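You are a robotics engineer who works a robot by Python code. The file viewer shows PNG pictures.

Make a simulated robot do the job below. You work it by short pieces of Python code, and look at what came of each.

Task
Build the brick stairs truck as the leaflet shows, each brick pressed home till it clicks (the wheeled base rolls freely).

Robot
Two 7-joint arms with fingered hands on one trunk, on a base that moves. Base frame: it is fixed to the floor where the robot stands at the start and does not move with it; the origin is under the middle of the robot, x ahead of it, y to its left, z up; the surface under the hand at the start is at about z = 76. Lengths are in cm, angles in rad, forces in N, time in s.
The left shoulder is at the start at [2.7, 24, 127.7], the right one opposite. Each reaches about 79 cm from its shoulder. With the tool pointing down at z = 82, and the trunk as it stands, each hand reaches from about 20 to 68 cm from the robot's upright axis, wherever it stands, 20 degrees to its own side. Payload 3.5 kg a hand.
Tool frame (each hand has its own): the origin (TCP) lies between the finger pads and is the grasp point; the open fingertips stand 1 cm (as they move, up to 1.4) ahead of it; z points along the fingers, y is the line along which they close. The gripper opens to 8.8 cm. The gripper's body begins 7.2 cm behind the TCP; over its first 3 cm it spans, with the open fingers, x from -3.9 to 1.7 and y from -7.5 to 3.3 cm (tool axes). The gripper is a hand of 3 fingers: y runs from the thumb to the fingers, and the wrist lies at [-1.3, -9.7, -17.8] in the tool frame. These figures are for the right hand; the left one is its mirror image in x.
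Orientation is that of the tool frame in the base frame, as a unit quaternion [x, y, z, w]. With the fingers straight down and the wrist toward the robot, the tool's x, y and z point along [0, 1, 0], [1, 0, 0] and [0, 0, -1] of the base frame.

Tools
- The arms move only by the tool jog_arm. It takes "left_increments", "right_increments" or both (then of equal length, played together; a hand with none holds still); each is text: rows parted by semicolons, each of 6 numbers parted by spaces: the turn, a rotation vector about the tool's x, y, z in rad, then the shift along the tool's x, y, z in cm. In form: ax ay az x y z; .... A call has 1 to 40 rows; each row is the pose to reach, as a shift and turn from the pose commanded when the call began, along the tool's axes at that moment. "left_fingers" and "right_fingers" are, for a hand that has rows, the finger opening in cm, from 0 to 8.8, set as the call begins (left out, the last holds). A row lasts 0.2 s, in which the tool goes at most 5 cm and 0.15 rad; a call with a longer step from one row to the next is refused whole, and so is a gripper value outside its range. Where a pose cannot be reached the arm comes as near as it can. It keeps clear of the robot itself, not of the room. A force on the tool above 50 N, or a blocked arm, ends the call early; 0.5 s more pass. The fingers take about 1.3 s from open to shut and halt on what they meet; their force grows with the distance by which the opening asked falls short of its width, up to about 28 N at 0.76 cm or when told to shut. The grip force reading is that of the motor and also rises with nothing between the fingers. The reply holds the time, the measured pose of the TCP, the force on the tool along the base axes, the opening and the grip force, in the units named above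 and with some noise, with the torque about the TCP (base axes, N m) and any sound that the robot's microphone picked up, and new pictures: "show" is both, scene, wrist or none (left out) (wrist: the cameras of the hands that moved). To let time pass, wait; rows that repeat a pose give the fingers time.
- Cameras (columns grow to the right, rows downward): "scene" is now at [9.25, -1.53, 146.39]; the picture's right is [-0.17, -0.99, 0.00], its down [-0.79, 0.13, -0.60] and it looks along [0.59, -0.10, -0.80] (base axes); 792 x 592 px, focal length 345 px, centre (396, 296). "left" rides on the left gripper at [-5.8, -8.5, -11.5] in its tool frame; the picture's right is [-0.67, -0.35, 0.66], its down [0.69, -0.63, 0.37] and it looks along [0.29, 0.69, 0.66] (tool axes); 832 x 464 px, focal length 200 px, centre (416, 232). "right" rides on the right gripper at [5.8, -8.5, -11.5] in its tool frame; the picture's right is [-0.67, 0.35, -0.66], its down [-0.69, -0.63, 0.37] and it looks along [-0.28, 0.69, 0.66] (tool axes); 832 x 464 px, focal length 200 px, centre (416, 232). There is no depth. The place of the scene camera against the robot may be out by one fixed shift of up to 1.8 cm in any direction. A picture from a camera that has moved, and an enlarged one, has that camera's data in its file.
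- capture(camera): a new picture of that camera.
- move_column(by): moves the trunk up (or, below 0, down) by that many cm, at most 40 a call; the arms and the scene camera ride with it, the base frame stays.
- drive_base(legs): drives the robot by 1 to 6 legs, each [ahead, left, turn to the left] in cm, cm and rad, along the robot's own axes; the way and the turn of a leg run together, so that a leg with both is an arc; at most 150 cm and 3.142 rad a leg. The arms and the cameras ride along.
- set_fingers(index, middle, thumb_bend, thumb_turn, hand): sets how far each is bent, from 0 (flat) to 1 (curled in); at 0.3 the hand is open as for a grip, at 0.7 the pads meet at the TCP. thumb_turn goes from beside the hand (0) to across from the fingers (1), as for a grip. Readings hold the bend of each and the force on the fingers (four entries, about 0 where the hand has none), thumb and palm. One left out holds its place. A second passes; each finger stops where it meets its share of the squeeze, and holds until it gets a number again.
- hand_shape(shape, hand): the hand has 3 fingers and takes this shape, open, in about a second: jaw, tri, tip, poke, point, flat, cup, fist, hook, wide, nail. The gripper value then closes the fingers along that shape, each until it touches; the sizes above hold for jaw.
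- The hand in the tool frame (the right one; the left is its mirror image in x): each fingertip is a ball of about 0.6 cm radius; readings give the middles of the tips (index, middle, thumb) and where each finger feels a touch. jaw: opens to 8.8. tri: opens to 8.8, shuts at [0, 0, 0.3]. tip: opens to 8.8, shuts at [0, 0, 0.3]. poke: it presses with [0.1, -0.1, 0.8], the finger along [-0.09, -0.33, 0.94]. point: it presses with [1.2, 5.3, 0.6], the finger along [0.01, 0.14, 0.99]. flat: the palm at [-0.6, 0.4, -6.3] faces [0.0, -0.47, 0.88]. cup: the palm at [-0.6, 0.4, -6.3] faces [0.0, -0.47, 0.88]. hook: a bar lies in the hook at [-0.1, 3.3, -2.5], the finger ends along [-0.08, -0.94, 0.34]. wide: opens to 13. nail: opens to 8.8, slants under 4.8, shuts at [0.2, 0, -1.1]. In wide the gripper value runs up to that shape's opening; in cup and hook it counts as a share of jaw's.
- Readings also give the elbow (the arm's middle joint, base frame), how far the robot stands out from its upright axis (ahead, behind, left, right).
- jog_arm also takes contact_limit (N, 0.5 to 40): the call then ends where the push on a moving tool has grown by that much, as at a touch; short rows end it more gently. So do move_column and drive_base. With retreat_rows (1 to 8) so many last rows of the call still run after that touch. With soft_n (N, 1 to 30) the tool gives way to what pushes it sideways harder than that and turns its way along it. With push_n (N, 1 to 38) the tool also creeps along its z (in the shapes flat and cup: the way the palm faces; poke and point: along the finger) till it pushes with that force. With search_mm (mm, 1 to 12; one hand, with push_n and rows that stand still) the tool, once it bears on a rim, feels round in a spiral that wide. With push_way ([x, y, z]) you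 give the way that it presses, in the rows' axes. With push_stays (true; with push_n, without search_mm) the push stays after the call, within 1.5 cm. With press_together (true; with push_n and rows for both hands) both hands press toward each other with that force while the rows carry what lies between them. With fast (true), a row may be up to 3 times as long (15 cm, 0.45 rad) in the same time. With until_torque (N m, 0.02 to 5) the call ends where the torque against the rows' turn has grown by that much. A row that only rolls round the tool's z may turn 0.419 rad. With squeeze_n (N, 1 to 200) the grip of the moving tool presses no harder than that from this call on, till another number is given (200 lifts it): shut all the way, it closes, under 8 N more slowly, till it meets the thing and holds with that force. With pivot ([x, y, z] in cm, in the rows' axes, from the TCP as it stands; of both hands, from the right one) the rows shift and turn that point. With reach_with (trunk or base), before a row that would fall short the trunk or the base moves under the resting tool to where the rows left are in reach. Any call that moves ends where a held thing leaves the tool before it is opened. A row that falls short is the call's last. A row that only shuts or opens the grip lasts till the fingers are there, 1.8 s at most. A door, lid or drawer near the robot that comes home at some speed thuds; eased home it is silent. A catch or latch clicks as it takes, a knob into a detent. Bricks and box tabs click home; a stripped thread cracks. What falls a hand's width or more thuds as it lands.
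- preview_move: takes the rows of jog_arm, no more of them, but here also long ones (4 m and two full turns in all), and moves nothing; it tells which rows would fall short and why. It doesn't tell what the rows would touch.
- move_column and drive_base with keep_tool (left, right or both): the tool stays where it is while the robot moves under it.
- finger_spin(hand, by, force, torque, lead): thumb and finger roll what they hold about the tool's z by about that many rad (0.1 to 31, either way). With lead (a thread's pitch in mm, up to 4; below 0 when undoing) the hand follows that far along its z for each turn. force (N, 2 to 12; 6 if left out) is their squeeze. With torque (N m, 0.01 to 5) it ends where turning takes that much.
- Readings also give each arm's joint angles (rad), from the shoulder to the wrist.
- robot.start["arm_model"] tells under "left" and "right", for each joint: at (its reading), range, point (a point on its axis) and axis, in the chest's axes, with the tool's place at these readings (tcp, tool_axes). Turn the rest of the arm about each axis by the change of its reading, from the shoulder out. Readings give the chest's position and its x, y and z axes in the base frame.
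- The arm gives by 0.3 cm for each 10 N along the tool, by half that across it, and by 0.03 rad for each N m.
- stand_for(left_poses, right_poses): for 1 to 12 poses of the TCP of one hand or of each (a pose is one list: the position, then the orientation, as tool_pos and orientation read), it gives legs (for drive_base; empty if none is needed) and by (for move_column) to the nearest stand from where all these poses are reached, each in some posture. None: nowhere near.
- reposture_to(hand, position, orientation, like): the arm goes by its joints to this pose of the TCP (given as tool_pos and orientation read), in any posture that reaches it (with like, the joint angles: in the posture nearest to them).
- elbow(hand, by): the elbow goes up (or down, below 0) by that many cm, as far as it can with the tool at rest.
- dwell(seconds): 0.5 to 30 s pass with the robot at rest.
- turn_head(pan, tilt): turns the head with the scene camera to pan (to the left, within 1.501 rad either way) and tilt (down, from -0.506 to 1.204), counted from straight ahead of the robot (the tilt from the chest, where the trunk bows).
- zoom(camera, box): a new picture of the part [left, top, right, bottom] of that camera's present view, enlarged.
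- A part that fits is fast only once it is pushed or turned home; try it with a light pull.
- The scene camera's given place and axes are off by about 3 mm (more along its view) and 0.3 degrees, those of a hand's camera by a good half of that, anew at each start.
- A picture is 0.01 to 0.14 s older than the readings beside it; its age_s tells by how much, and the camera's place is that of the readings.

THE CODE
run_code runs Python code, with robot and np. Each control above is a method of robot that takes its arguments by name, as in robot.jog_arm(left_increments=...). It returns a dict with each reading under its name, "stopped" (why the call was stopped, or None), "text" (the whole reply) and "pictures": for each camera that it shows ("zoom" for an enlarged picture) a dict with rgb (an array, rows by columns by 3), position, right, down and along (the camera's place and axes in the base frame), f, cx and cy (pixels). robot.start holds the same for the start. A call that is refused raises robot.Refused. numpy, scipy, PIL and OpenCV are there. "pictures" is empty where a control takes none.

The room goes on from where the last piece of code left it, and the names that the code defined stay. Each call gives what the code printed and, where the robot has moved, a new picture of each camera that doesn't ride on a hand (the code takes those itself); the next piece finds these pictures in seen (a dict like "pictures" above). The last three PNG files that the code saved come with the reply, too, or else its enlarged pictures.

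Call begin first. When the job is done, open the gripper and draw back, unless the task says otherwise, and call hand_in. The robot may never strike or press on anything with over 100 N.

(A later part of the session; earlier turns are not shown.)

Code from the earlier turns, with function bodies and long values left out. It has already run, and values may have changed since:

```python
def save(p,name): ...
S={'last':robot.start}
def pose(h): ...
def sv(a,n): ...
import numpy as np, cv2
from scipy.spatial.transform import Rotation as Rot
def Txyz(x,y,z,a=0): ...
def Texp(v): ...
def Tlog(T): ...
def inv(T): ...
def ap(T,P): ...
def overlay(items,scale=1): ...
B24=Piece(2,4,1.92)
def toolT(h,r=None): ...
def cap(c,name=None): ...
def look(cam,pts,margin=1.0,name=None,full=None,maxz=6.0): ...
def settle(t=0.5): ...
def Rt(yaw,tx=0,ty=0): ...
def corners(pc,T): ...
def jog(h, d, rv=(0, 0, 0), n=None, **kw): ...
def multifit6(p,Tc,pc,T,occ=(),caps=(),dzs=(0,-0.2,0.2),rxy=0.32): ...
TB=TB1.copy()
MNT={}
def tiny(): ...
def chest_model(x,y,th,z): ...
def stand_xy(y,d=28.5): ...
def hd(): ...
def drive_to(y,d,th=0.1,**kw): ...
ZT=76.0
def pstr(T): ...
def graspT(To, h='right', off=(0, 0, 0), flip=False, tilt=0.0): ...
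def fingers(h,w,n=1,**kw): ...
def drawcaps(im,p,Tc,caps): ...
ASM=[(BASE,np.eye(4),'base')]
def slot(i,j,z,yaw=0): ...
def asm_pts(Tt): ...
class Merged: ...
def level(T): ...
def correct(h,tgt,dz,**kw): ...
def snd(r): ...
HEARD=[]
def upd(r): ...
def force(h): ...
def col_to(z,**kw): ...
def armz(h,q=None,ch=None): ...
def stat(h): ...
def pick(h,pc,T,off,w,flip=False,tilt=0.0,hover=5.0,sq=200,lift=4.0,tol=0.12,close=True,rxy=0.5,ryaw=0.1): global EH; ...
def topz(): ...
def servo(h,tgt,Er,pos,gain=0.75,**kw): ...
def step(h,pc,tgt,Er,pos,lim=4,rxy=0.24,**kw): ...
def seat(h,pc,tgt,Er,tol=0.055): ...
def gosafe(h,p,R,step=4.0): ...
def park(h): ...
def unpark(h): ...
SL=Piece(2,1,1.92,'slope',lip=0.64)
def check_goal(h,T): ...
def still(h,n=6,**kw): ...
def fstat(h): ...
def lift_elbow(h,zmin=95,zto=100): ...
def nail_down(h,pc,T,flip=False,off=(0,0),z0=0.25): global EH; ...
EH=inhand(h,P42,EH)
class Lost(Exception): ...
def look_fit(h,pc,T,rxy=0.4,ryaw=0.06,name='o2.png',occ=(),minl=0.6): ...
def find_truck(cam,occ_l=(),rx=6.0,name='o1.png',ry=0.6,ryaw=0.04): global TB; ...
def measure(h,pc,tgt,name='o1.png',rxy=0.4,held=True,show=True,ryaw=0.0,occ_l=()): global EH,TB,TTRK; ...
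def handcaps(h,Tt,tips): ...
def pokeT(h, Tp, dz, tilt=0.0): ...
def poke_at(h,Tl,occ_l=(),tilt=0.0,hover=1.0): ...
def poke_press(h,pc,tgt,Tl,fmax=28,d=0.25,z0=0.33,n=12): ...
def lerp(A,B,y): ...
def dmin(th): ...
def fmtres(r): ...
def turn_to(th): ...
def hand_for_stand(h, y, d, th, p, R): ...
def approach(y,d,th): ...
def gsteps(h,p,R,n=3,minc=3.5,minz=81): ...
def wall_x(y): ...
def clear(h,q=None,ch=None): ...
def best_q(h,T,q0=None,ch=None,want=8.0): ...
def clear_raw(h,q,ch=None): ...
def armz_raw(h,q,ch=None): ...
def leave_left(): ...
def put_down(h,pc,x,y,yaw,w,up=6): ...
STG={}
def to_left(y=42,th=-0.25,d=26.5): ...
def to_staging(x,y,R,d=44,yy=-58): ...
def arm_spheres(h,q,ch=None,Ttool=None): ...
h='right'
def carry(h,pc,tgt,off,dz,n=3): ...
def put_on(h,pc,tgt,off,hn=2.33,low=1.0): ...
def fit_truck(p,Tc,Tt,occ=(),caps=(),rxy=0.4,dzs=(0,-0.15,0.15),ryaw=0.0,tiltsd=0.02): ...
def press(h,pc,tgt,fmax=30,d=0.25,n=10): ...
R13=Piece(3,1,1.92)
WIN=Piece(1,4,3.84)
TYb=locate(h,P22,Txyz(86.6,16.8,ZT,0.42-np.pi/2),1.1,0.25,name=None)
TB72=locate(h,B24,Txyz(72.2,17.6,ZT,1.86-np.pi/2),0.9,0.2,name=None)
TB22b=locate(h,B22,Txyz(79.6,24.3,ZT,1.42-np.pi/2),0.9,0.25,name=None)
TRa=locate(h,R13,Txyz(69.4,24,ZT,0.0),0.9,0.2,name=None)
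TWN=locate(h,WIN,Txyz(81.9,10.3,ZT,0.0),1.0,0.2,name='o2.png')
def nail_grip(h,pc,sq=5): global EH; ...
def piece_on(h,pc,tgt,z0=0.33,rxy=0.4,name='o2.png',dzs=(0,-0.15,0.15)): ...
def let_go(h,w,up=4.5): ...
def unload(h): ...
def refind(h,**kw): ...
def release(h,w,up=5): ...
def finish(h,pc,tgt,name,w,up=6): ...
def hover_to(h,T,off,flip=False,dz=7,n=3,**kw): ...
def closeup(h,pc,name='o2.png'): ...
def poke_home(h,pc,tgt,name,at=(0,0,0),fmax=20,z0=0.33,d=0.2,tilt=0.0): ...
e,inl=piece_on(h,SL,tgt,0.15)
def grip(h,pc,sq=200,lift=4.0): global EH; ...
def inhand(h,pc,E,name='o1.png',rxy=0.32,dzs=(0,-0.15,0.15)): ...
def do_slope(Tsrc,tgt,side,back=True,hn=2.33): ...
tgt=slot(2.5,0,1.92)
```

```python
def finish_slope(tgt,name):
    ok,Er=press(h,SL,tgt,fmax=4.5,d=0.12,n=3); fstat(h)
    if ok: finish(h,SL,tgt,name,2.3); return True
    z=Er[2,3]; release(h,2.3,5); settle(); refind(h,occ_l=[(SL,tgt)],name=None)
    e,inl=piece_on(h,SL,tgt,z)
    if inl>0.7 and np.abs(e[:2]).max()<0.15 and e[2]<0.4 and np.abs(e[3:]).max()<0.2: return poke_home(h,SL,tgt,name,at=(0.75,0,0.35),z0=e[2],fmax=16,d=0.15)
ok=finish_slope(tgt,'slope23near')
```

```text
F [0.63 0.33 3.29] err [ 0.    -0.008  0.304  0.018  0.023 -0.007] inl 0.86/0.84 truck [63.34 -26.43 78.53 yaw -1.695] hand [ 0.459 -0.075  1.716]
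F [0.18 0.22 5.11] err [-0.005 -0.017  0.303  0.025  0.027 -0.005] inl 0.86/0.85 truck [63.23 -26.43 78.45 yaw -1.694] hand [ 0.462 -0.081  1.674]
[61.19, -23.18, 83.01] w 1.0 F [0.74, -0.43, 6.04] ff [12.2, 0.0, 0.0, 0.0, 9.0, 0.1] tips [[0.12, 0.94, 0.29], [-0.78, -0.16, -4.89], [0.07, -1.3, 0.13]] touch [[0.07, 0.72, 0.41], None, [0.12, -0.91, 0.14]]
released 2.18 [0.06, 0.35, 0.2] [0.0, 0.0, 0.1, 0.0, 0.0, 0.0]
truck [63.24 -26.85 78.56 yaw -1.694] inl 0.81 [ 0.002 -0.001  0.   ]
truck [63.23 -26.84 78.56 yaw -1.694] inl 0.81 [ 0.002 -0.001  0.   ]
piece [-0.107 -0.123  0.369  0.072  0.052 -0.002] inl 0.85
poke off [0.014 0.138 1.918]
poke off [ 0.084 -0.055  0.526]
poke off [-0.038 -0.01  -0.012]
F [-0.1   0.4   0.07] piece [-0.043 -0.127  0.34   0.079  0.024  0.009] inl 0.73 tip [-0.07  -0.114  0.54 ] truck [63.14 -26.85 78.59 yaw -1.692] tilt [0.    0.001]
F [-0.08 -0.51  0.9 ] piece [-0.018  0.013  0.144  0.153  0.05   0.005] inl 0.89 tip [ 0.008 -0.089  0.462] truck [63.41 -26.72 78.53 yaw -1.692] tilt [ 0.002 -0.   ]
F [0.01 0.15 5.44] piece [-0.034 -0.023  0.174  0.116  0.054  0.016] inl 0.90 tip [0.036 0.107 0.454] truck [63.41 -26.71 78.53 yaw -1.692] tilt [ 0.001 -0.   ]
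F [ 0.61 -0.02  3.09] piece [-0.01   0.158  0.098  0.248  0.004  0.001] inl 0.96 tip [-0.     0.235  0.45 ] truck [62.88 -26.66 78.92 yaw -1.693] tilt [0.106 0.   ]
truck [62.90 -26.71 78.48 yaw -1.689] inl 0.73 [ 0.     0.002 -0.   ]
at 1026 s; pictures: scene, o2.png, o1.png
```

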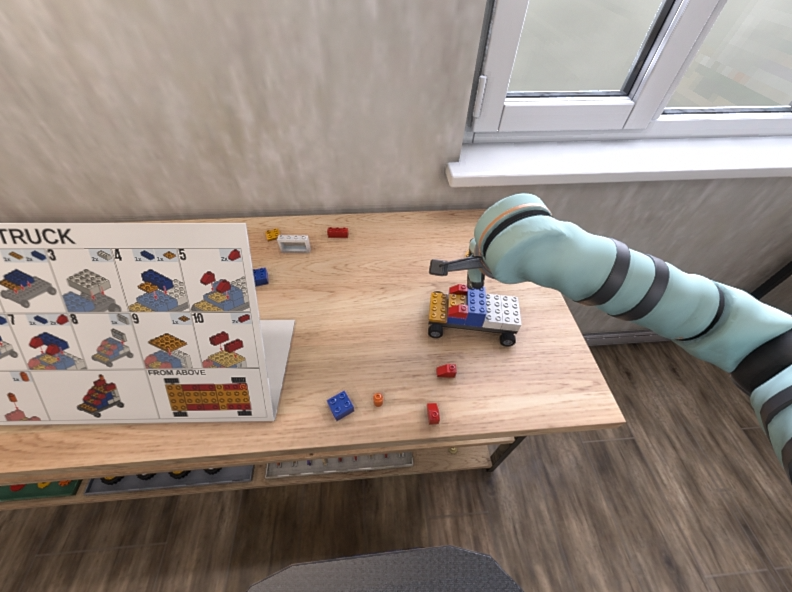

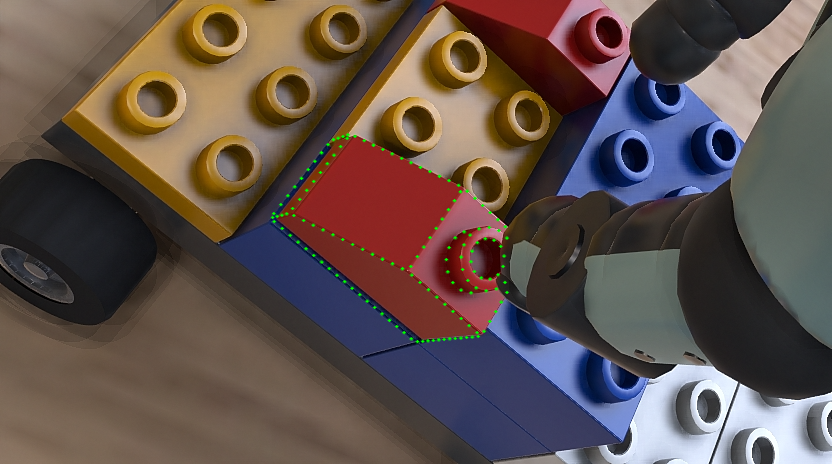

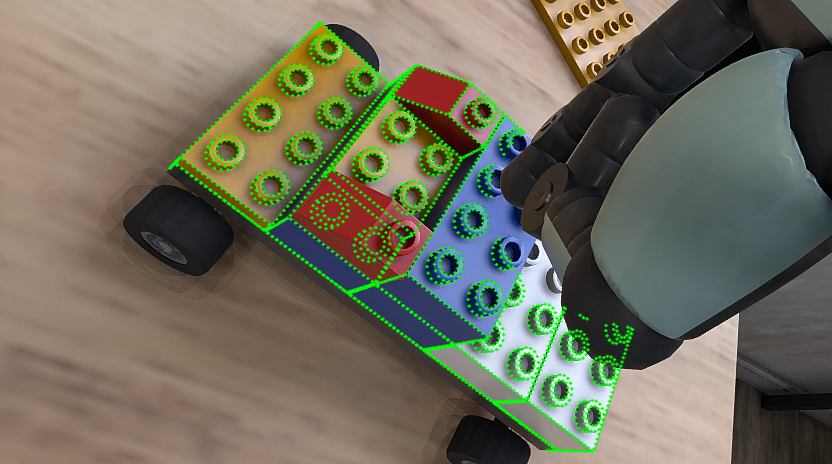

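```python
Tp=tgt@Txyz(0,0,0.15)
p=look(h,corners(SL,TB@Tp),1.2); caps=handcaps(h,np.eye(4),p['tips'][h]); oc=[(q,TTRK@t) for q,t,_ in ASM]
for rx in (0,0.12,0.25):
    E,info=multifit6(p,MNT[h],SL,TTRK@Tp@Texp(np.array([0,0,0,rx,0,0])),oc,caps,rxy=0.32); print(Tlog(inv(TTRK@tgt)@E),info['inl'])
save(p,'o2.png'); ps=look('scene',corners(SL,TB@tgt),2.0,name='z1.png')
```

```text
[-0.003  0.003  0.11   0.103  0.021  0.002] 0.922077922077922
[-0.004  0.003  0.111  0.103  0.021  0.002] 0.9285714285714286
[-0.005  0.     0.12   0.105  0.02   0.001] 0.961038961038961
at 1026 s; pictures: o2.png, z1.png
```

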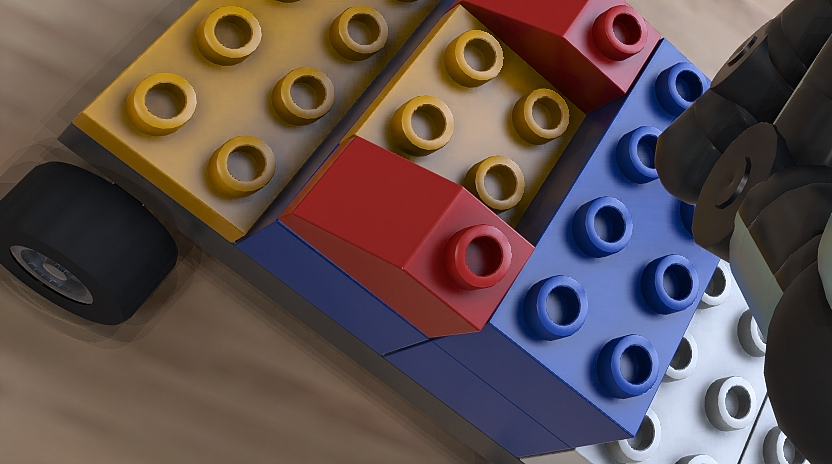

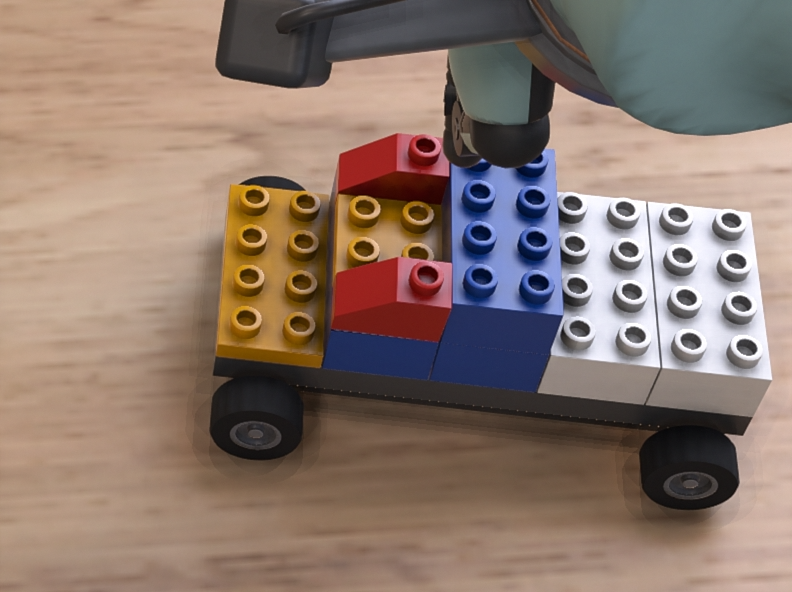

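```python
def poke_press(h,pc,tgt,Tl,fmax=28,d=0.25,z0=0.33,n=14,kj=0.0,Tp=None):
    # kj: share of the push directed along the truck's +y
    n0=len(HEARD); r=jog(h,[0,0,-1.6],n=4,contact_limit=2.0); Tp=tgt@Txyz(0,0,z0) if Tp is None else Tp
    for k in range(n):
        F=force(h); rr=S['last']
        if any('click' in s for _,s in HEARD[n0:]): print('F',F,'CLICKED'); return True
        try: measure(h,None,None,held=False,occ_l=[(pc,Tp)],name=None,show=False,rxy=0.24)
        except Lost as e: print('lost',e); break
        p=look(h,corners(pc,TB@Tp),0.8); caps=handcaps(h,np.eye(4),p['tips'][h]); oc=[(q,TTRK@t) for q,t,_ in ASM]
        E,info=multifit6(p,MNT[h],pc,TTRK@Tp,oc,caps,dzs=(0,-0.15),rxy=0.08); e=Tlog(inv(TTRK@tgt)@E)
        if info['inl']>0.6: Tp=inv(TTRK)@E
        sv(drawcaps(overlay([(p,MNT[h],pc,E,oc,caps)]),p,MNT[h],caps),'o1.png')
        print('F',F,'piece',e,'inl %.2f'%info['inl'],'tip',ap(inv(TTRK@Tl),np.array(rr[h+'_fingertips'][0])),'truck',pstr(TB),'tilt',S['tilt'])
        if F[2]>fmax or np.hypot(F[0],F[1])>9 or (info['inl']>0.6 and np.abs(e[3:5]).max()>0.2) or np.abs(S['tilt']).max()>0.02: break
        j=TB[:3,1]; lat=np.clip(0.04*(F@j+kj*F[2])*(F[2]>1.5)+kj*d*1.5*(F[2]>0.7),-0.1,0.1)
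        r=jog(h,j*lat+[0,0,-d])
    return any('click' in s for _,s in HEARD[n0:])
def poke_home(h,pc,tgt,name,at=(0,0,0),fmax=20,z0=0.33,d=0.2,tilt=0.0,kj=0.0,e=None):
    if S['last'][h+'_shape']!='poke': upd(robot.hand_shape(shape='poke',hand=h))
    settle(); Tp=tgt@(Txyz(0,0,z0) if e is None else Texp(e)); c=ap(Tp,np.array([at[0],at[1],pc.h+at[2]])); Tl=tgt.copy(); Tl[:3,3]=c
    poke_at(h,Tl,[(pc,Tp)],tilt=tilt); ok=poke_press(h,pc,tgt,Tl,fmax=fmax,d=d,kj=kj,Tp=Tp)
    unload(h); jog(h,[0,0,0.6],n=2); jog(h,[0,0,4]); settle()
    if ok: ASM.append((pc,tgt,name))
    refind(h); return ok
e=Tlog(inv(TTRK@tgt)@E)
ok=poke_home(h,SL,tgt,'slope23near',at=(0.75,0.05,0.35),e=e,fmax=16,d=0.15,tilt=-0.28,kj=0.15)
```

```text
poke off [ 0.061 -0.492  1.778]
poke off [ 0.019 -0.264  0.379]
poke off [-0.079 -0.026  0.073]
F [-0.29 -0.17 -0.28] piece [ 0.008  0.035  0.034  0.042  0.024 -0.011] inl 0.94 tip [-0.082 -0.065  0.666] truck [62.91 -26.80 78.50 yaw -1.689] tilt [ 0.001 -0.002]
F [-0.04  0.42 -0.13] piece [ 0.01   0.043  0.028  0.044  0.023 -0.01 ] inl 0.96 tip [-0.034  0.114  0.73 ] truck [62.90 -26.79 78.50 yaw -1.689] tilt [ 0.001 -0.002]
F [ 0.48 -0.2   2.39] piece [ 0.004  0.033  0.038  0.043  0.024 -0.011] inl 0.95 tip [-0.078  0.298  0.568] truck [62.82 -26.66 78.62 yaw -1.691] tilt [0.001 0.   ]
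F [ 0.07 -0.21  5.18] piece [ 0.009  0.043  0.03   0.039  0.025 -0.012] inl 0.99 tip [0.015 0.078 0.401] truck [62.78 -26.54 78.38 yaw -1.688] tilt [ 0.002 -0.   ]
F [ 0.86 -0.22  7.95] piece [ 0.005  0.035  0.013  0.007  0.023 -0.009] inl 0.95 tip [-0.078  0.323  0.387] truck [62.86 -26.58 78.55 yaw -1.691] tilt [0.003 0.   ]
   >> 1036.9 heard: click
F [ 0.2  -0.25 10.03] CLICKED
truck [62.91 -26.60 78.47 yaw -1.691] inl 0.84 [-0.    -0.001 -0.   ]
at 1043 s; pictures: scene, o1.png
```

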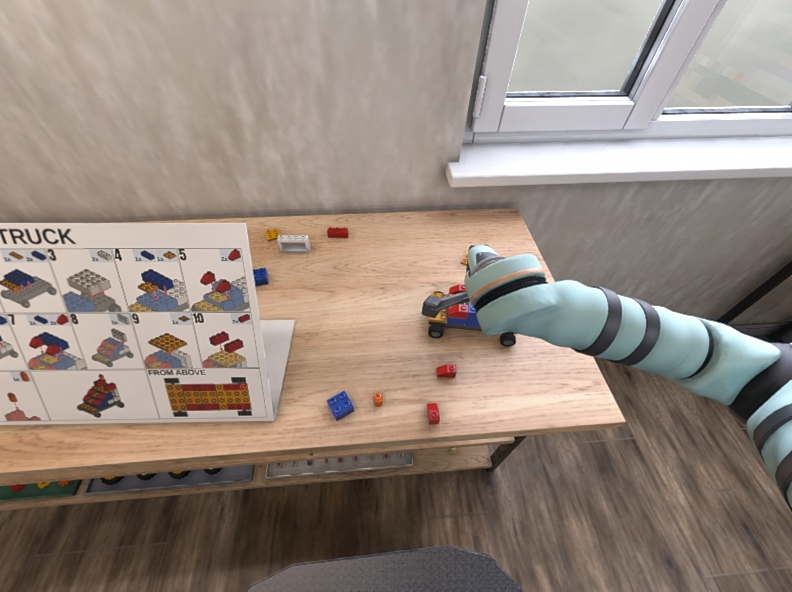

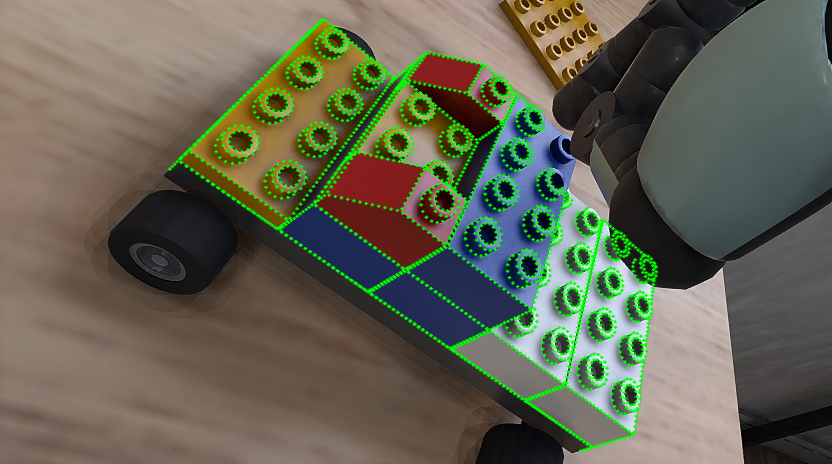

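```python
jog(h,[0,0,3]); upd(robot.hand_shape(shape='tip',hand=h)); fingers(h,5,squeeze_n=200); gsteps(h,[64,-24,93],Rt(0.3),2)
GO={'win':graspT(TWN,h,(0,0,3.3)),'b72':graspT(TB72,h,(-0.1,0,1.35)),'r13a':graspT(TRa,h,(-0.1,0,1.35)),'b22':graspT(TB22b,h,(-0.1,0,1.35)),'y22':graspT(TYb,h,(0,0,-0.3))}
for y,th,z in ((6,0.25,100),(2,0.35,98),(8,0.35,100),(10,0.25,98)):
    ch=chest_model(*stand_xy(y,26.5),th,z); print(y,th,z)
    for k,T in GO.items(): print('   ',k,best_q(h,T,[1.7,0.6,-1.2,1.1,2.0,-1.2,-0.2],ch)[1])
tiny()
```

```text
right tcp [63.9, -24.04, 92.93] elbow [40.99, -52.23, 103.1] q [1.038, 0.962, -0.658, 1.955, 1.386, -1.717, 1.339] leaf (25.3, 'cam') armz 96.9
6 0.25 100
    win err 0.05 (6.9, 'wall-fore') armz 87.6 q [ 1.59  0.82 -1.01  1.04  2.25 -1.39 -0.48] el [ 61. -18.  96.]
    b72 err 0.01 (8.5, 'fing') armz 85.6 q [ 1.58  0.75 -1.08  1.3   2.22 -1.34 -0.46] el [ 61. -16.  95.]
    r13a err 0.28 (1.8, 'cam') armz 85.7 q [ 1.62  0.65 -1.13  1.39  1.91 -1.16 -0.04] el [ 61. -13.  95.]
    b22 err 0.01 (8.3, 'fore') armz 85.7 q [ 1.72  0.52 -1.18  0.91  1.99 -1.11 -0.15] el [61. -8. 96.]
    y22 err 0.25 (2.1, 'wall-fing') armz 84.0 q [ 1.7   0.63 -1.28  1.05  1.37 -1.13  1.09] el [ 62. -11.  97.]
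2 0.35 98
    win err 0.05 (6.9, 'wall-fore') armz 87.6 q [ 1.58  0.96 -0.97  1.23  2.21 -1.37 -0.33] el [ 64. -21.  95.]
    b72 err 0.01 (8.5, 'fing') armz 85.6 q [ 1.61  0.87 -1.08  1.43  2.19 -1.29 -0.34] el [ 64. -18.  94.]
    r13a err 0.28 (1.8, 'cam') armz 85.7 q [ 1.69  0.76 -1.17  1.49  1.9  -1.12  0.09] el [ 65. -14.  95.]
    b22 err 0.01 (9.6, 'wall-wrist') armz 85.7 q [ 1.76  0.66 -1.2   1.07  1.93 -1.1   0.03] el [ 64. -10.  96.]
    y22 err 0.25 (2.1, 'wall-fing') armz 84.0 q [ 1.71  0.76 -1.23  1.21  1.35 -1.26  1.24] el [ 65. -13.  95.]
8 0.35 100
    win err 0.05 (6.9, 'wall-fore') armz 87.6 q [ 1.48  1.06 -0.98  1.22  2.29 -1.35 -0.47] el [ 62. -18.  97.]
    b72 err 0.01 (8.5, 'fing') armz 85.6 q [ 1.48  0.99 -1.06  1.49  2.24 -1.29 -0.45] el [ 62. -16.  95.]
    r13a err 0.28 (1.8, 'cam') armz 85.7 q [ 1.61  0.91 -1.22  1.59  1.94 -1.04 -0.03] el [ 63. -13.  97.]
    b22 err 0.01 (9.6, 'wall-wrist') armz 85.7 q [ 1.63  0.79 -1.18  1.18  1.95 -1.07 -0.05] el [63. -9. 97.]
    y22 err 0.25 (2.1, 'wall-fing') armz 84.0 q [ 1.58  0.88 -1.19  1.28  1.32 -1.19  1.16] el [ 63. -12.  96.]
10 0.25 98
    win err 0.05 (6.9, 'wall-fore') armz 87.6 q [ 1.6   0.96 -0.98  1.15  2.31 -1.44 -0.46] el [ 61. -17.  95.]
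    b72 err 0.01 (8.5, 'fing') armz 85.6 q [ 1.59  0.9  -1.06  1.45  2.27 -1.37 -0.44] el [ 61. -16.  94.]
    r13a err 0.28 (1.8, 'cam') armz 85.7 q [ 1.62  0.8  -1.08  1.55  1.95 -1.21  0.  ] el [ 62. -13.  93.]
    b22 err 0.01 (9.5, 'upper') armz 85.7 q [ 1.73  0.7  -1.17  1.13  1.99 -1.13 -0.07] el [62. -9. 95.]
    y22 err 0.25 (2.1, 'wall-fing') armz 84.0 q [ 1.69  0.8  -1.22  1.24  1.38 -1.2   1.11] el [ 62. -12.  95.]
at 1048 s; pictures: scene, none.png
```

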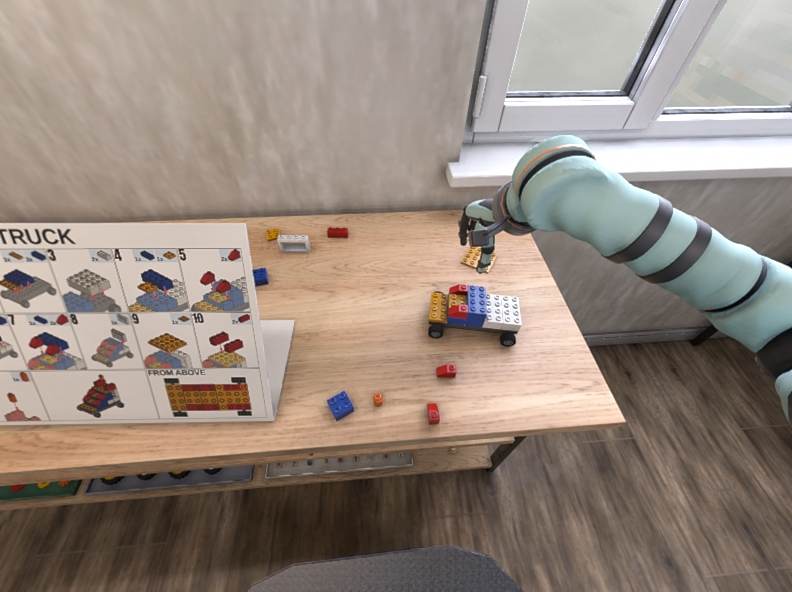

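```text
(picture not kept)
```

```python
gsteps(h,[66,-32,92],Rt(0.5),1)
r=col_to(102.5,keep_tool='right'); lift_elbow(h,99,102); stat(h)
drive_to(4,34); turn_to(0.3); stat(h); r=drive_to(4,26.8,hd()); stat(h); stat('left')
r=upd(robot.turn_head(pan=-0.25,tilt=0.4))
print(S['last']['chest position']); 
for k,T in GO.items(): print('   ',k,best_q(h,T)[1])
```

```text
right tcp [66.16, -31.78, 92.13] elbow [37.84, -56.13, 103.47] q [0.894, 1.101, -0.508, 1.82, 1.524, -1.459, 0.771] leaf (27.5, 'wall-fing') armz 97.4
chest [13.89, -11.43, 101.75] None L [11.08, 34.0, 54.5] R [66.11, -31.91, 92.2] [60.8, 25.4, 49.3, 56.5] (30.8, 'fing') (27.6, 'wall-fing')
right tcp [66.11, -31.91, 92.2] elbow [41.03, -57.97, 99.45] q [1.155, 1.332, -0.407, 1.972, 1.836, -1.655, 0.956] leaf (27.6, 'wall-fing') armz 93.4
at [4.91, 4.49, 0.105] edge 34.1 None
right tcp [66.71, -3.94, 92.05] elbow [46.93, -34.51, 99.27] q [1.154, 1.33, -0.408, 1.97, 1.834, -1.655, 0.955] leaf (9.0, 'cam') armz 93.4
at [12.09, 4.11, 0.301] edge 27.0 None
right tcp [73.5, -4.01, 92.21] elbow [54.23, -34.38, 99.08] q [1.152, 1.332, -0.407, 1.972, 1.834, -1.653, 0.955] leaf (10.6, 'cam') armz 93.4
left tcp [6.81, 50.09, 54.53] elbow [-15.3, 34.73, 95.66] q [-1.011, 0.593, 0.113, 2.0, -0.187, -0.152, 1.141] leaf (31.5, 'upper') armz 200.0
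[18.56, 5.86, 101.79]
    win err 0.05 (6.9, 'wall-fore') armz 87.2 q [ 1.41  0.68 -0.62  0.97  1.98 -1.59 -0.41] el [ 60. -16.  93.]
    b72 err 0.01 (8.5, 'fing') armz 85.6 q [ 1.39  0.62 -0.78  1.23  2.03 -1.53 -0.39] el [ 60. -15.  92.]
    r13a err 0.27 (1.8, 'cam') armz 85.7 q [ 1.52  0.61 -1.06  1.32  1.85 -1.19 -0.06] el [ 61. -12.  95.]
    b22 err 0.03 (7.5, 'fore') armz 85.7 q [ 1.6   0.43 -0.94  0.8   1.81 -1.2  -0.17] el [60. -7. 95.]
    y22 err 0.25 (2.1, 'wall-fing') armz 84.0 q [ 1.49  0.51 -0.87  0.96  1.12 -1.27  0.98] el [ 60. -10.  93.]
at 1057 s; pictures: scene
```

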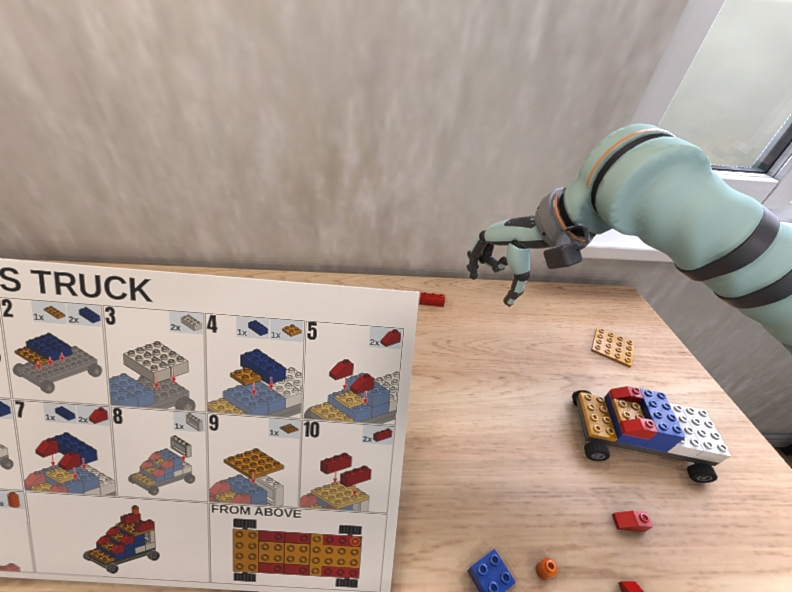

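```python
fingers(h,7.8)
gsteps(h,[78,0,89],Rt(1.4),3)
hover_to(h,TWN,(0,0,3.2),dz=5.5)
if check_goal(h,graspT(TWN,h,(0,0,3.2))):
    TWN=pick(h,WIN,TWN,(0,0,3.2),7.8,sq=12,hover=4.5,lift=4)
    gsteps(h,[78,-2,86],pose(h)[1],2)
    Tg=Txyz(75,-8,ZT+5,-1.57)@inv(EH); gsteps(h,Tg[:3,3],Rot.from_matrix(Tg[:3,:3]),4); lift_elbow(h,95,99)
    STG['win']=put_down(h,WIN,75,-8,-1.57,7.8)
```

```text
right tcp [77.96, -0.15, 88.81] elbow [57.48, -27.45, 94.94] q [1.243, 1.03, -0.403, 1.499, 2.121, -1.766, 0.037] leaf (13.6, 'wall-wrist') armz 89.0
right tcp [82.24, 10.22, 84.63] elbow [60.54, -15.48, 95.23] q [1.461, 0.675, -0.501, 1.007, 1.99, -1.758, -0.272] leaf (7.2, 'wall-fore') armz 88.9
right tcp [82.35, 10.2, 84.64] elbow [61.24, -18.03, 100.98] q [1.667, 0.864, -1.096, 1.009, 2.347, -1.401, -0.454] leaf (7.0, 'wall-fore') armz 93.4
goal: ik err 0.00 (6.9, 'wall-fore') armz 87.5 [ 1.58  0.81 -1.1   0.97  2.3  -1.31 -0.55] every row is in reach
right tcp [82.18, 10.27, 83.62] elbow [61.46, -18.06, 100.47] q [1.648, 0.857, -1.093, 1.012, 2.337, -1.391, -0.469] leaf (7.1, 'wall-fore') armz 92.3
right [81.93 10.40 75.95 yaw 0.006] inl 0.92 in tool [0.327 0.074 7.735]
right [81.85 10.50 75.86 yaw 0.003] inl 0.92 in tool [ 0.053 -0.069  5.4  ]
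right [81.88 10.39 75.83 yaw 0.006] inl 0.86 in tool [-0.087  0.01   3.215]
right tcp [81.81, 10.32, 79.11] elbow [61.0, -18.09, 98.49] q [1.581, 0.834, -1.117, 1.018, 2.299, -1.299, -0.536] leaf (7.4, 'wall-fore') armz 87.9
F [-0.17, -0.22, 0.26]
grip 5.84 [11.6, 0.0, 0.0, 0.1, 11.6, 0.1] [[-0.03, 3.42, 0.31], [-0.63, -0.3, -4.85], [0.08, -3.6, 0.35]] [-0.1, 0.0, -0.13]
[10.9, 0.1, 0.0, 0.0, 11.0, 0.1]
in hand [-0.001  0.016 -0.003] [-0.026 -0.057  3.158] inl 0.89
right tcp [78.1, -2.47, 85.67] elbow [57.12, -30.4, 102.14] q [1.497, 1.283, -1.037, 1.429, 2.464, -1.388, -0.48] leaf (12.3, 'wall-fore') armz 94.3
right tcp [75.16, -7.82, 84.06] elbow [53.68, -34.66, 106.38] q [1.593, 1.508, -1.278, 2.086, 1.456, -1.508, 1.838] leaf (11.8, 'cam') armz 92.7
right tcp [75.19, -7.9, 79.85] elbow [53.91, -34.24, 104.96] q [1.527, 1.48, -1.335, 2.079, 1.309, -1.41, 1.868] leaf (12.8, 'fore') armz 88.5
down True [0.07 0.27 0.63] [75.217 -8.017 75.822]
right [75.17 -8.07 75.95 yaw -1.582] inl 0.90 in tool [-0.004 -0.061  8.99 ]
at 1088 s; pictures: scene, o1.png, o2.png
```

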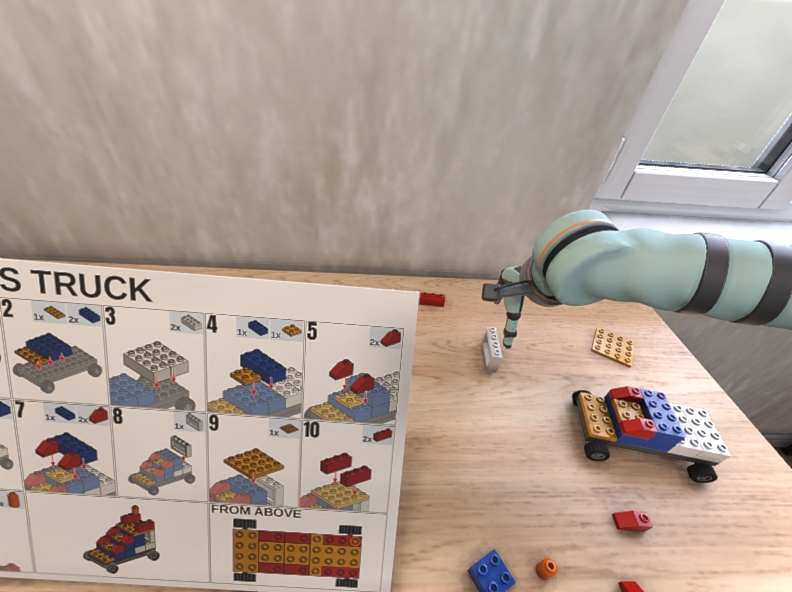

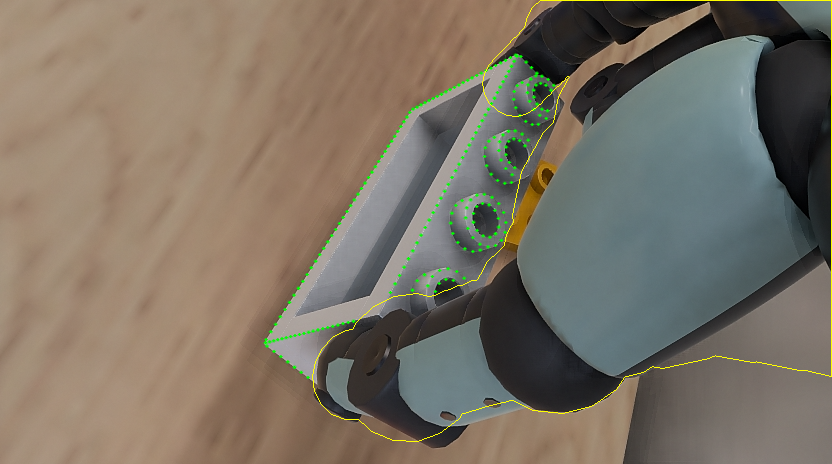

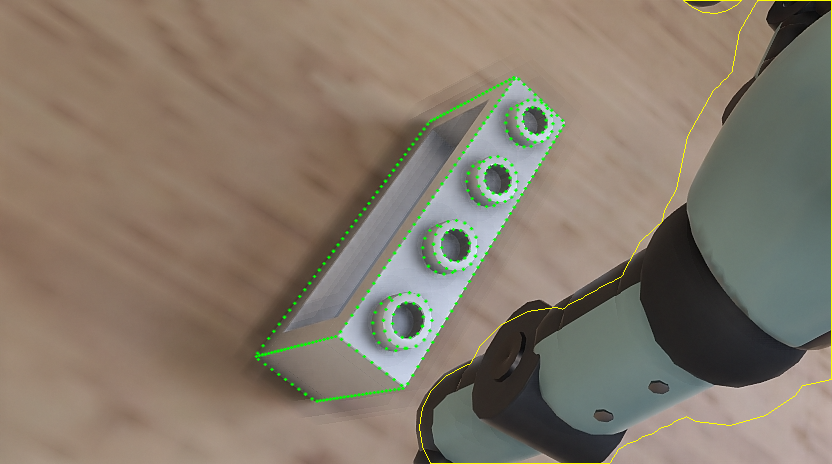

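```python
jog(h,[0,0,2]); upd(robot.hand_shape(shape='jaw',hand=h)); fingers(h,7.2,squeeze_n=200)
gsteps(h,[76,2,87],Rt(1.6),4)
hover_to(h,TB72,(-0.1,0,1.35),dz=5.5)
if check_goal(h,graspT(TB72,h,(-0.1,0,1.35))):
    TB72=pick(h,B24,TB72,(-0.1,0,1.35),7.2,sq=20,hover=4.5,lift=5)
    gsteps(h,[77,2,86],Rt(1.5),3)
    Tg=Txyz(76.5,-16.5,ZT+8,-1.57)@inv(EH); gsteps(h,Tg[:3,3],Rot.from_matrix(Tg[:3,:3]),4); lift_elbow(h,95,99)
    STG['b2']=put_down(h,B24,76.5,-16.5,-1.57,7.6,up=8)
```

```text
right tcp [76.04, 1.9, 86.88] elbow [58.24, -28.79, 102.34] q [1.539, 1.23, -1.026, 1.506, 2.396, -1.368, -0.354] leaf (13.6, 'wall-fore') armz 95.5
right tcp [72.59, 17.69, 82.43] elbow [61.22, -15.75, 99.15] q [1.63, 0.775, -1.093, 1.269, 2.278, -1.374, -0.419] leaf (10.1, 'cam') armz 91.2
goal: ik err 0.00 (8.2, 'fing') armz 85.6 [ 1.53  0.74 -1.1   1.25  2.21 -1.29 -0.51] every row is in reach
right tcp [72.48, 17.46, 81.83] elbow [61.22, -16.02, 99.15] q [1.625, 0.785, -1.119, 1.281, 2.29, -1.339, -0.452] leaf (9.9, 'fing') armz 90.4
right [72.39 17.55 75.94 yaw 0.284] inl 0.94 in tool [0.198 0.095 5.914]
right [72.32 17.48 75.87 yaw 0.285] inl 0.95 in tool [-0.169  0.107  3.551]
right [72.17 17.61 75.86 yaw 0.285] inl 0.95 in tool [-0.026  0.045  1.477]
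right [72.21 17.49 75.82 yaw 0.283] inl 0.96 in tool [-0.137 -0.044  1.38 ]
right tcp [72.17, 17.59, 77.3] elbow [60.75, -16.13, 96.42] q [1.545, 0.754, -1.121, 1.274, 2.215, -1.271, -0.501] leaf (7.7, 'fing') armz 86.0
F [-0.26, 0.07, 0.02]
grip 5.61 [12.0, 7.4, 0.0, 0.0, 19.2, 0.0] [[0.46, 3.61, 0.39], [-0.89, 3.81, 0.33], [0.03, -3.34, 0.28]] [-0.16, -0.52, 0.32]
[11.9, 7.4, 0.0, 0.0, 19.2, 0.0]
in hand [0.001 0.003 0.005] [-0.126  0.174  1.374] inl 0.95
right tcp [76.75, 2.01, 85.78] elbow [57.71, -29.18, 101.93] q [1.522, 1.23, -1.042, 1.522, 2.304, -1.286, -0.279] leaf (13.8, 'wall-wrist') armz 94.5
right tcp [76.34, -16.28, 85.44] elbow [48.0, -39.38, 108.37] q [1.459, 1.752, -1.192, 2.056, 1.473, -1.248, 1.52] leaf (15.8, 'wall-fing') armz 94.0
right tcp [76.53, -16.41, 77.91] elbow [49.44, -38.12, 105.6] q [1.307, 1.67, -1.243, 2.023, 1.225, -1.103, 1.604] leaf (15.5, 'wall-fing') armz 86.5
down True [ 0.05 -0.19  1.24] [ 76.657 -16.423  75.986]
right [76.51 -16.49 75.91 yaw -1.586] inl 0.91 in tool [-0.166  0.205  9.434]
at 1124 s; pictures: scene, o1.png, o2.png
```

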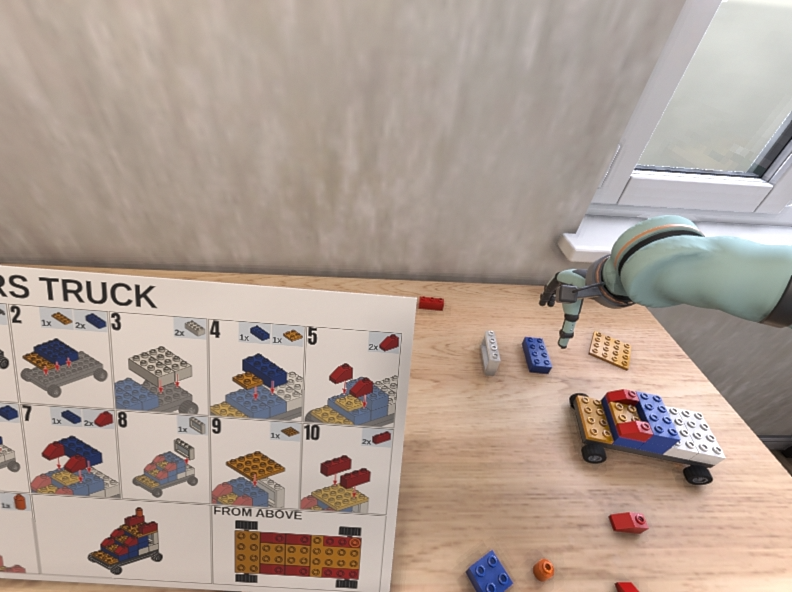

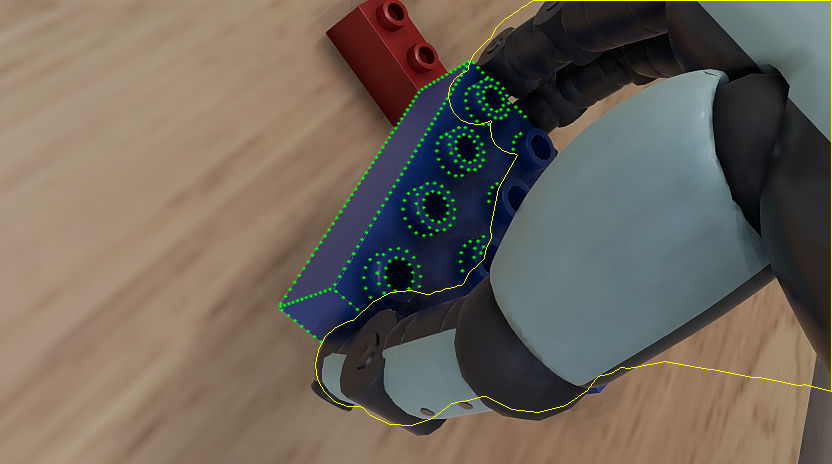

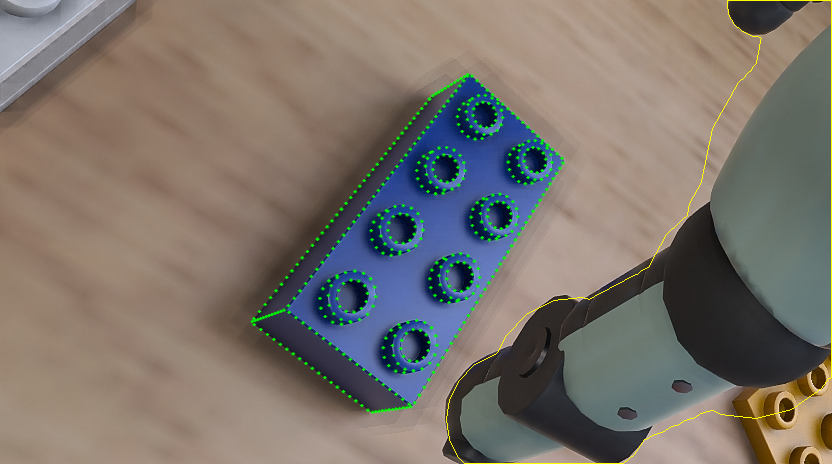

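```python
upd(robot.hand_shape(shape='tip',hand=h)); fingers(h,3.0,squeeze_n=200)
gsteps(h,[76,2,87],Rt(1.5),4)
Tg=graspT(TRa,h,(0.4,0,1.35),False,0.28); print(best_q(h,Tg)[1])
gsteps(h,[75,16,83],Rot.from_matrix(Tg[:3,:3]),3)
Th=graspT(TRa,h,(0.4,0,5.35),False,0.28); gsteps(h,Th[:3,3],Rot.from_matrix(Th[:3,:3]),3)
if check_goal(h,Tg):
    TRa=pick(h,R13,TRa,(0.4,0,1.35),3.0,tilt=0.28,sq=12,hover=4,lift=4)
    gsteps(h,[76,16,83],pose(h)[1],2); gsteps(h,[77,2,86],Rt(1.5),3)
    Tg=Txyz(83.5,-20,ZT+7,-1.4)@inv(EH); gsteps(h,Tg[:3,3],Rot.from_matrix(Tg[:3,:3]),4); lift_elbow(h,95,99)
    STG['r13a']=put_down(h,R13,83.5,-20,-1.4,3.0,up=8)
```

```text
right tcp [75.92, 1.86, 87.02] elbow [57.6, -29.41, 103.01] q [1.536, 1.253, -1.049, 1.559, 2.311, -1.286, -0.258] leaf (14.6, 'wall-wrist') armz 95.6
err 0.12 (5.7, 'cam') armz 84.8 q [ 1.62  0.54 -1.16  0.99  2.33 -1.3  -0.23] el [61. -9. 96.]
right tcp [75.17, 15.87, 82.9] elbow [60.92, -14.17, 99.85] q [1.648, 0.717, -1.114, 0.976, 2.496, -1.508, -0.274] leaf (8.5, 'wall-fore') armz 90.9
right tcp [69.8, 23.8, 81.16] elbow [60.56, -9.9, 98.8] q [1.676, 0.571, -1.173, 1.026, 2.377, -1.34, -0.173] leaf (6.3, 'cam') armz 89.0
goal: ik err 0.00 (5.5, 'cam') armz 84.8 [ 1.61  0.53 -1.18  0.98  2.33 -1.29 -0.25] every row is in reach
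right tcp [70.24, 23.98, 81.44] elbow [60.6, -9.59, 99.03] q [1.676, 0.574, -1.169, 1.028, 2.368, -1.328, -0.173] leaf (6.4, 'cam') armz 89.2
right [69.30 23.90 75.93 yaw 0.045] inl 0.97 in tool [-0.57  -0.112  5.461]
right [69.36 23.90 76.02 yaw 0.040] inl 0.96 in tool [-0.558  0.044  3.75 ]
right [69.19 23.97 75.90 yaw 0.042] inl 0.96 in tool [-0.149  0.094  1.438]
right [69.21 23.91 75.85 yaw 0.044] inl 0.96 in tool [ 0.086 -0.038  1.304]
right tcp [69.66, 23.97, 77.29] elbow [60.09, -9.7, 96.34] q [1.606, 0.539, -1.168, 1.009, 2.316, -1.285, -0.234] leaf (5.2, 'cam') armz 85.0
F [-0.16, -0.54, 0.15]
grip 0.92 [12.0, 0.0, 0.0, 0.0, 12.0, 0.0] [[0.55, 0.91, 0.32], [-0.67, -0.28, -4.7], [-0.16, -1.29, 0.16]] [0.17, 0.32, 0.11]
[11.6, 0.0, 0.1, 0.0, 11.6, 0.1]
in hand [ 0.001 -0.221 -0.046] [ 0.48  -0.193  1.269] inl 0.93
right tcp [75.84, 15.99, 83.23] elbow [61.12, -13.2, 99.82] q [1.656, 0.684, -1.096, 0.904, 2.508, -1.55, -0.288] leaf (7.7, 'wall-fore') armz 91.0
right tcp [77.04, 1.89, 85.86] elbow [57.65, -28.89, 102.34] q [1.494, 1.22, -1.028, 1.508, 2.295, -1.283, -0.298] leaf (13.8, 'wall-wrist') armz 94.6
right tcp [83.6, -20.99, 84.07] elbow [48.49, -39.12, 106.8] q [1.314, 1.693, -1.169, 1.592, 1.836, -0.796, 0.761] leaf (9.0, 'wall-fing') armz 92.2
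right tcp [84.0, -20.69, 77.75] elbow [50.16, -38.24, 104.42] q [1.232, 1.59, -1.232, 1.52, 1.745, -0.644, 0.717] leaf (8.4, 'wall-fing') armz 85.8
down True [0.03 0.33 0.51] [ 83.806 -20.092  75.91 ]
right [83.94 -20.49 75.87 yaw -1.433] inl 0.94 in tool [-1.72  -0.125  8.972]
at 1164 s; pictures: scene, o1.png, o2.png
```

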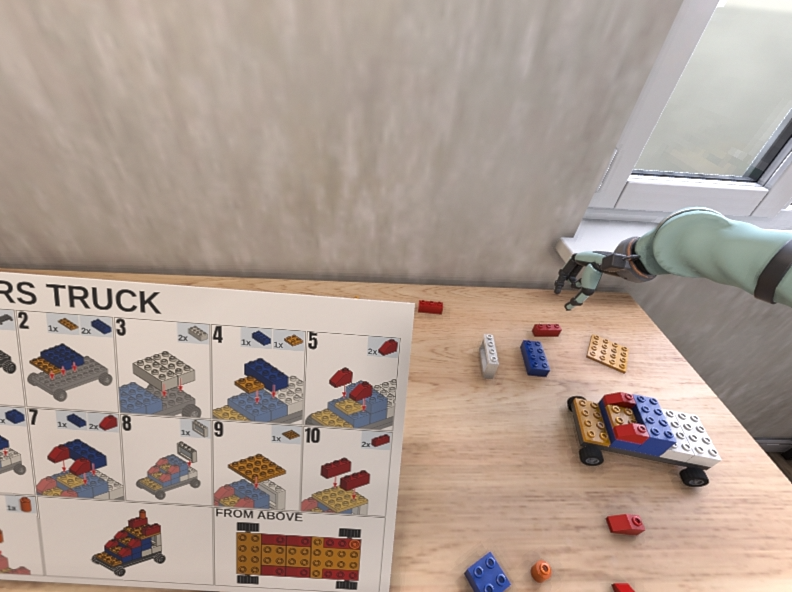

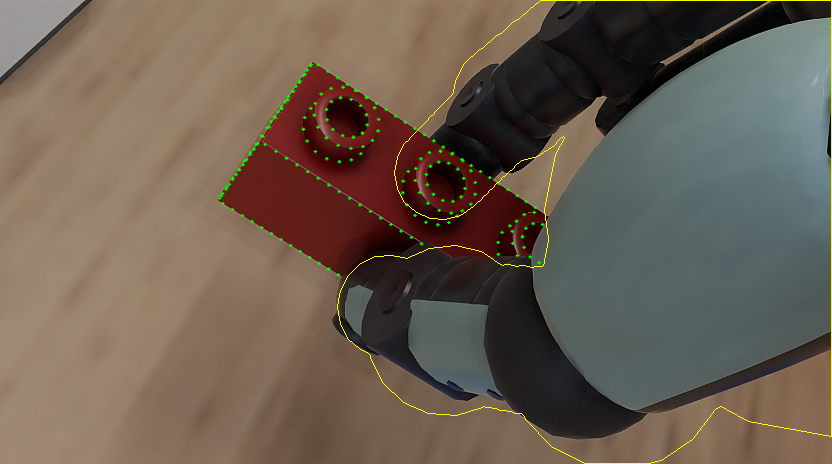

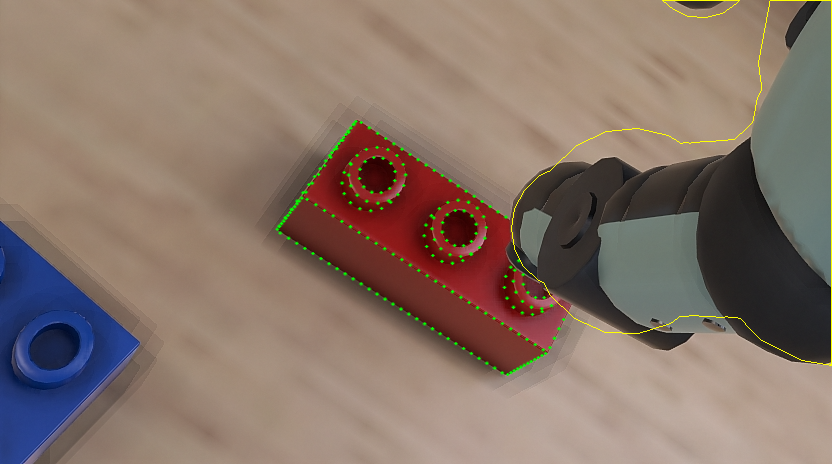

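```python
import inspect
p=cap('scene','s.png'); stat('right'); stat('left')
print(pstr(TB22b),pstr(TYb)); print({k:pstr(v) for k,v in STG.items()})
```

```text
right tcp [84.07, -20.83, 84.92] elbow [49.0, -38.46, 106.87] q [1.325, 1.663, -1.159, 1.55, 1.871, -0.838, 0.733] leaf (8.3, 'wall-fing') armz 93.1
left tcp [6.83, 50.03, 54.57] elbow [-15.51, 34.84, 95.35] q [-0.986, 0.593, 0.094, 1.97, -0.188, -0.159, 1.138] leaf (32.3, 'upper') armz 200.0
[80.00 24.33 75.94 yaw -0.219] [87.26 16.65 75.85 yaw -1.161]
{'s1': '[51.46 -26.83 75.83 yaw -1.652]', 's2': '[52.14 -33.67 75.96 yaw -1.589]', 'b': '[52.92 -40.81 75.97 yaw -1.571]', 's3': '[51.94 -20.98 75.92 yaw -1.577]', 'win': '[75.17 -8.07 75.95 yaw -1.582]', 'b2': '[76.51 -16.49 75.91 yaw -1.586]', 'r13a': '[83.94 -20.49 75.87 yaw -1.433]'}
at 1164 s; pictures: s.png
```

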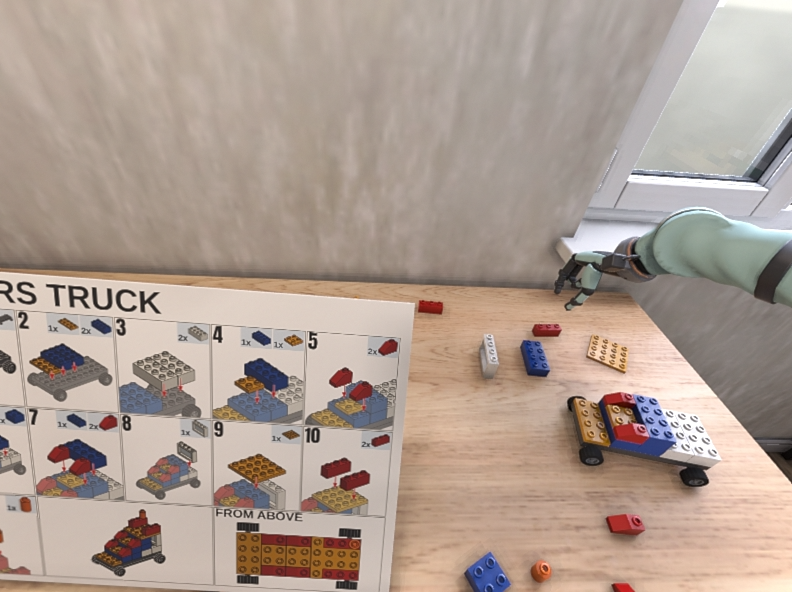

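```python
r=upd(robot.turn_head(pan=0.35,tilt=0.6)); p=cap('scene','s.png')
```

```text
at 1165 s; pictures: scene, s.png
```

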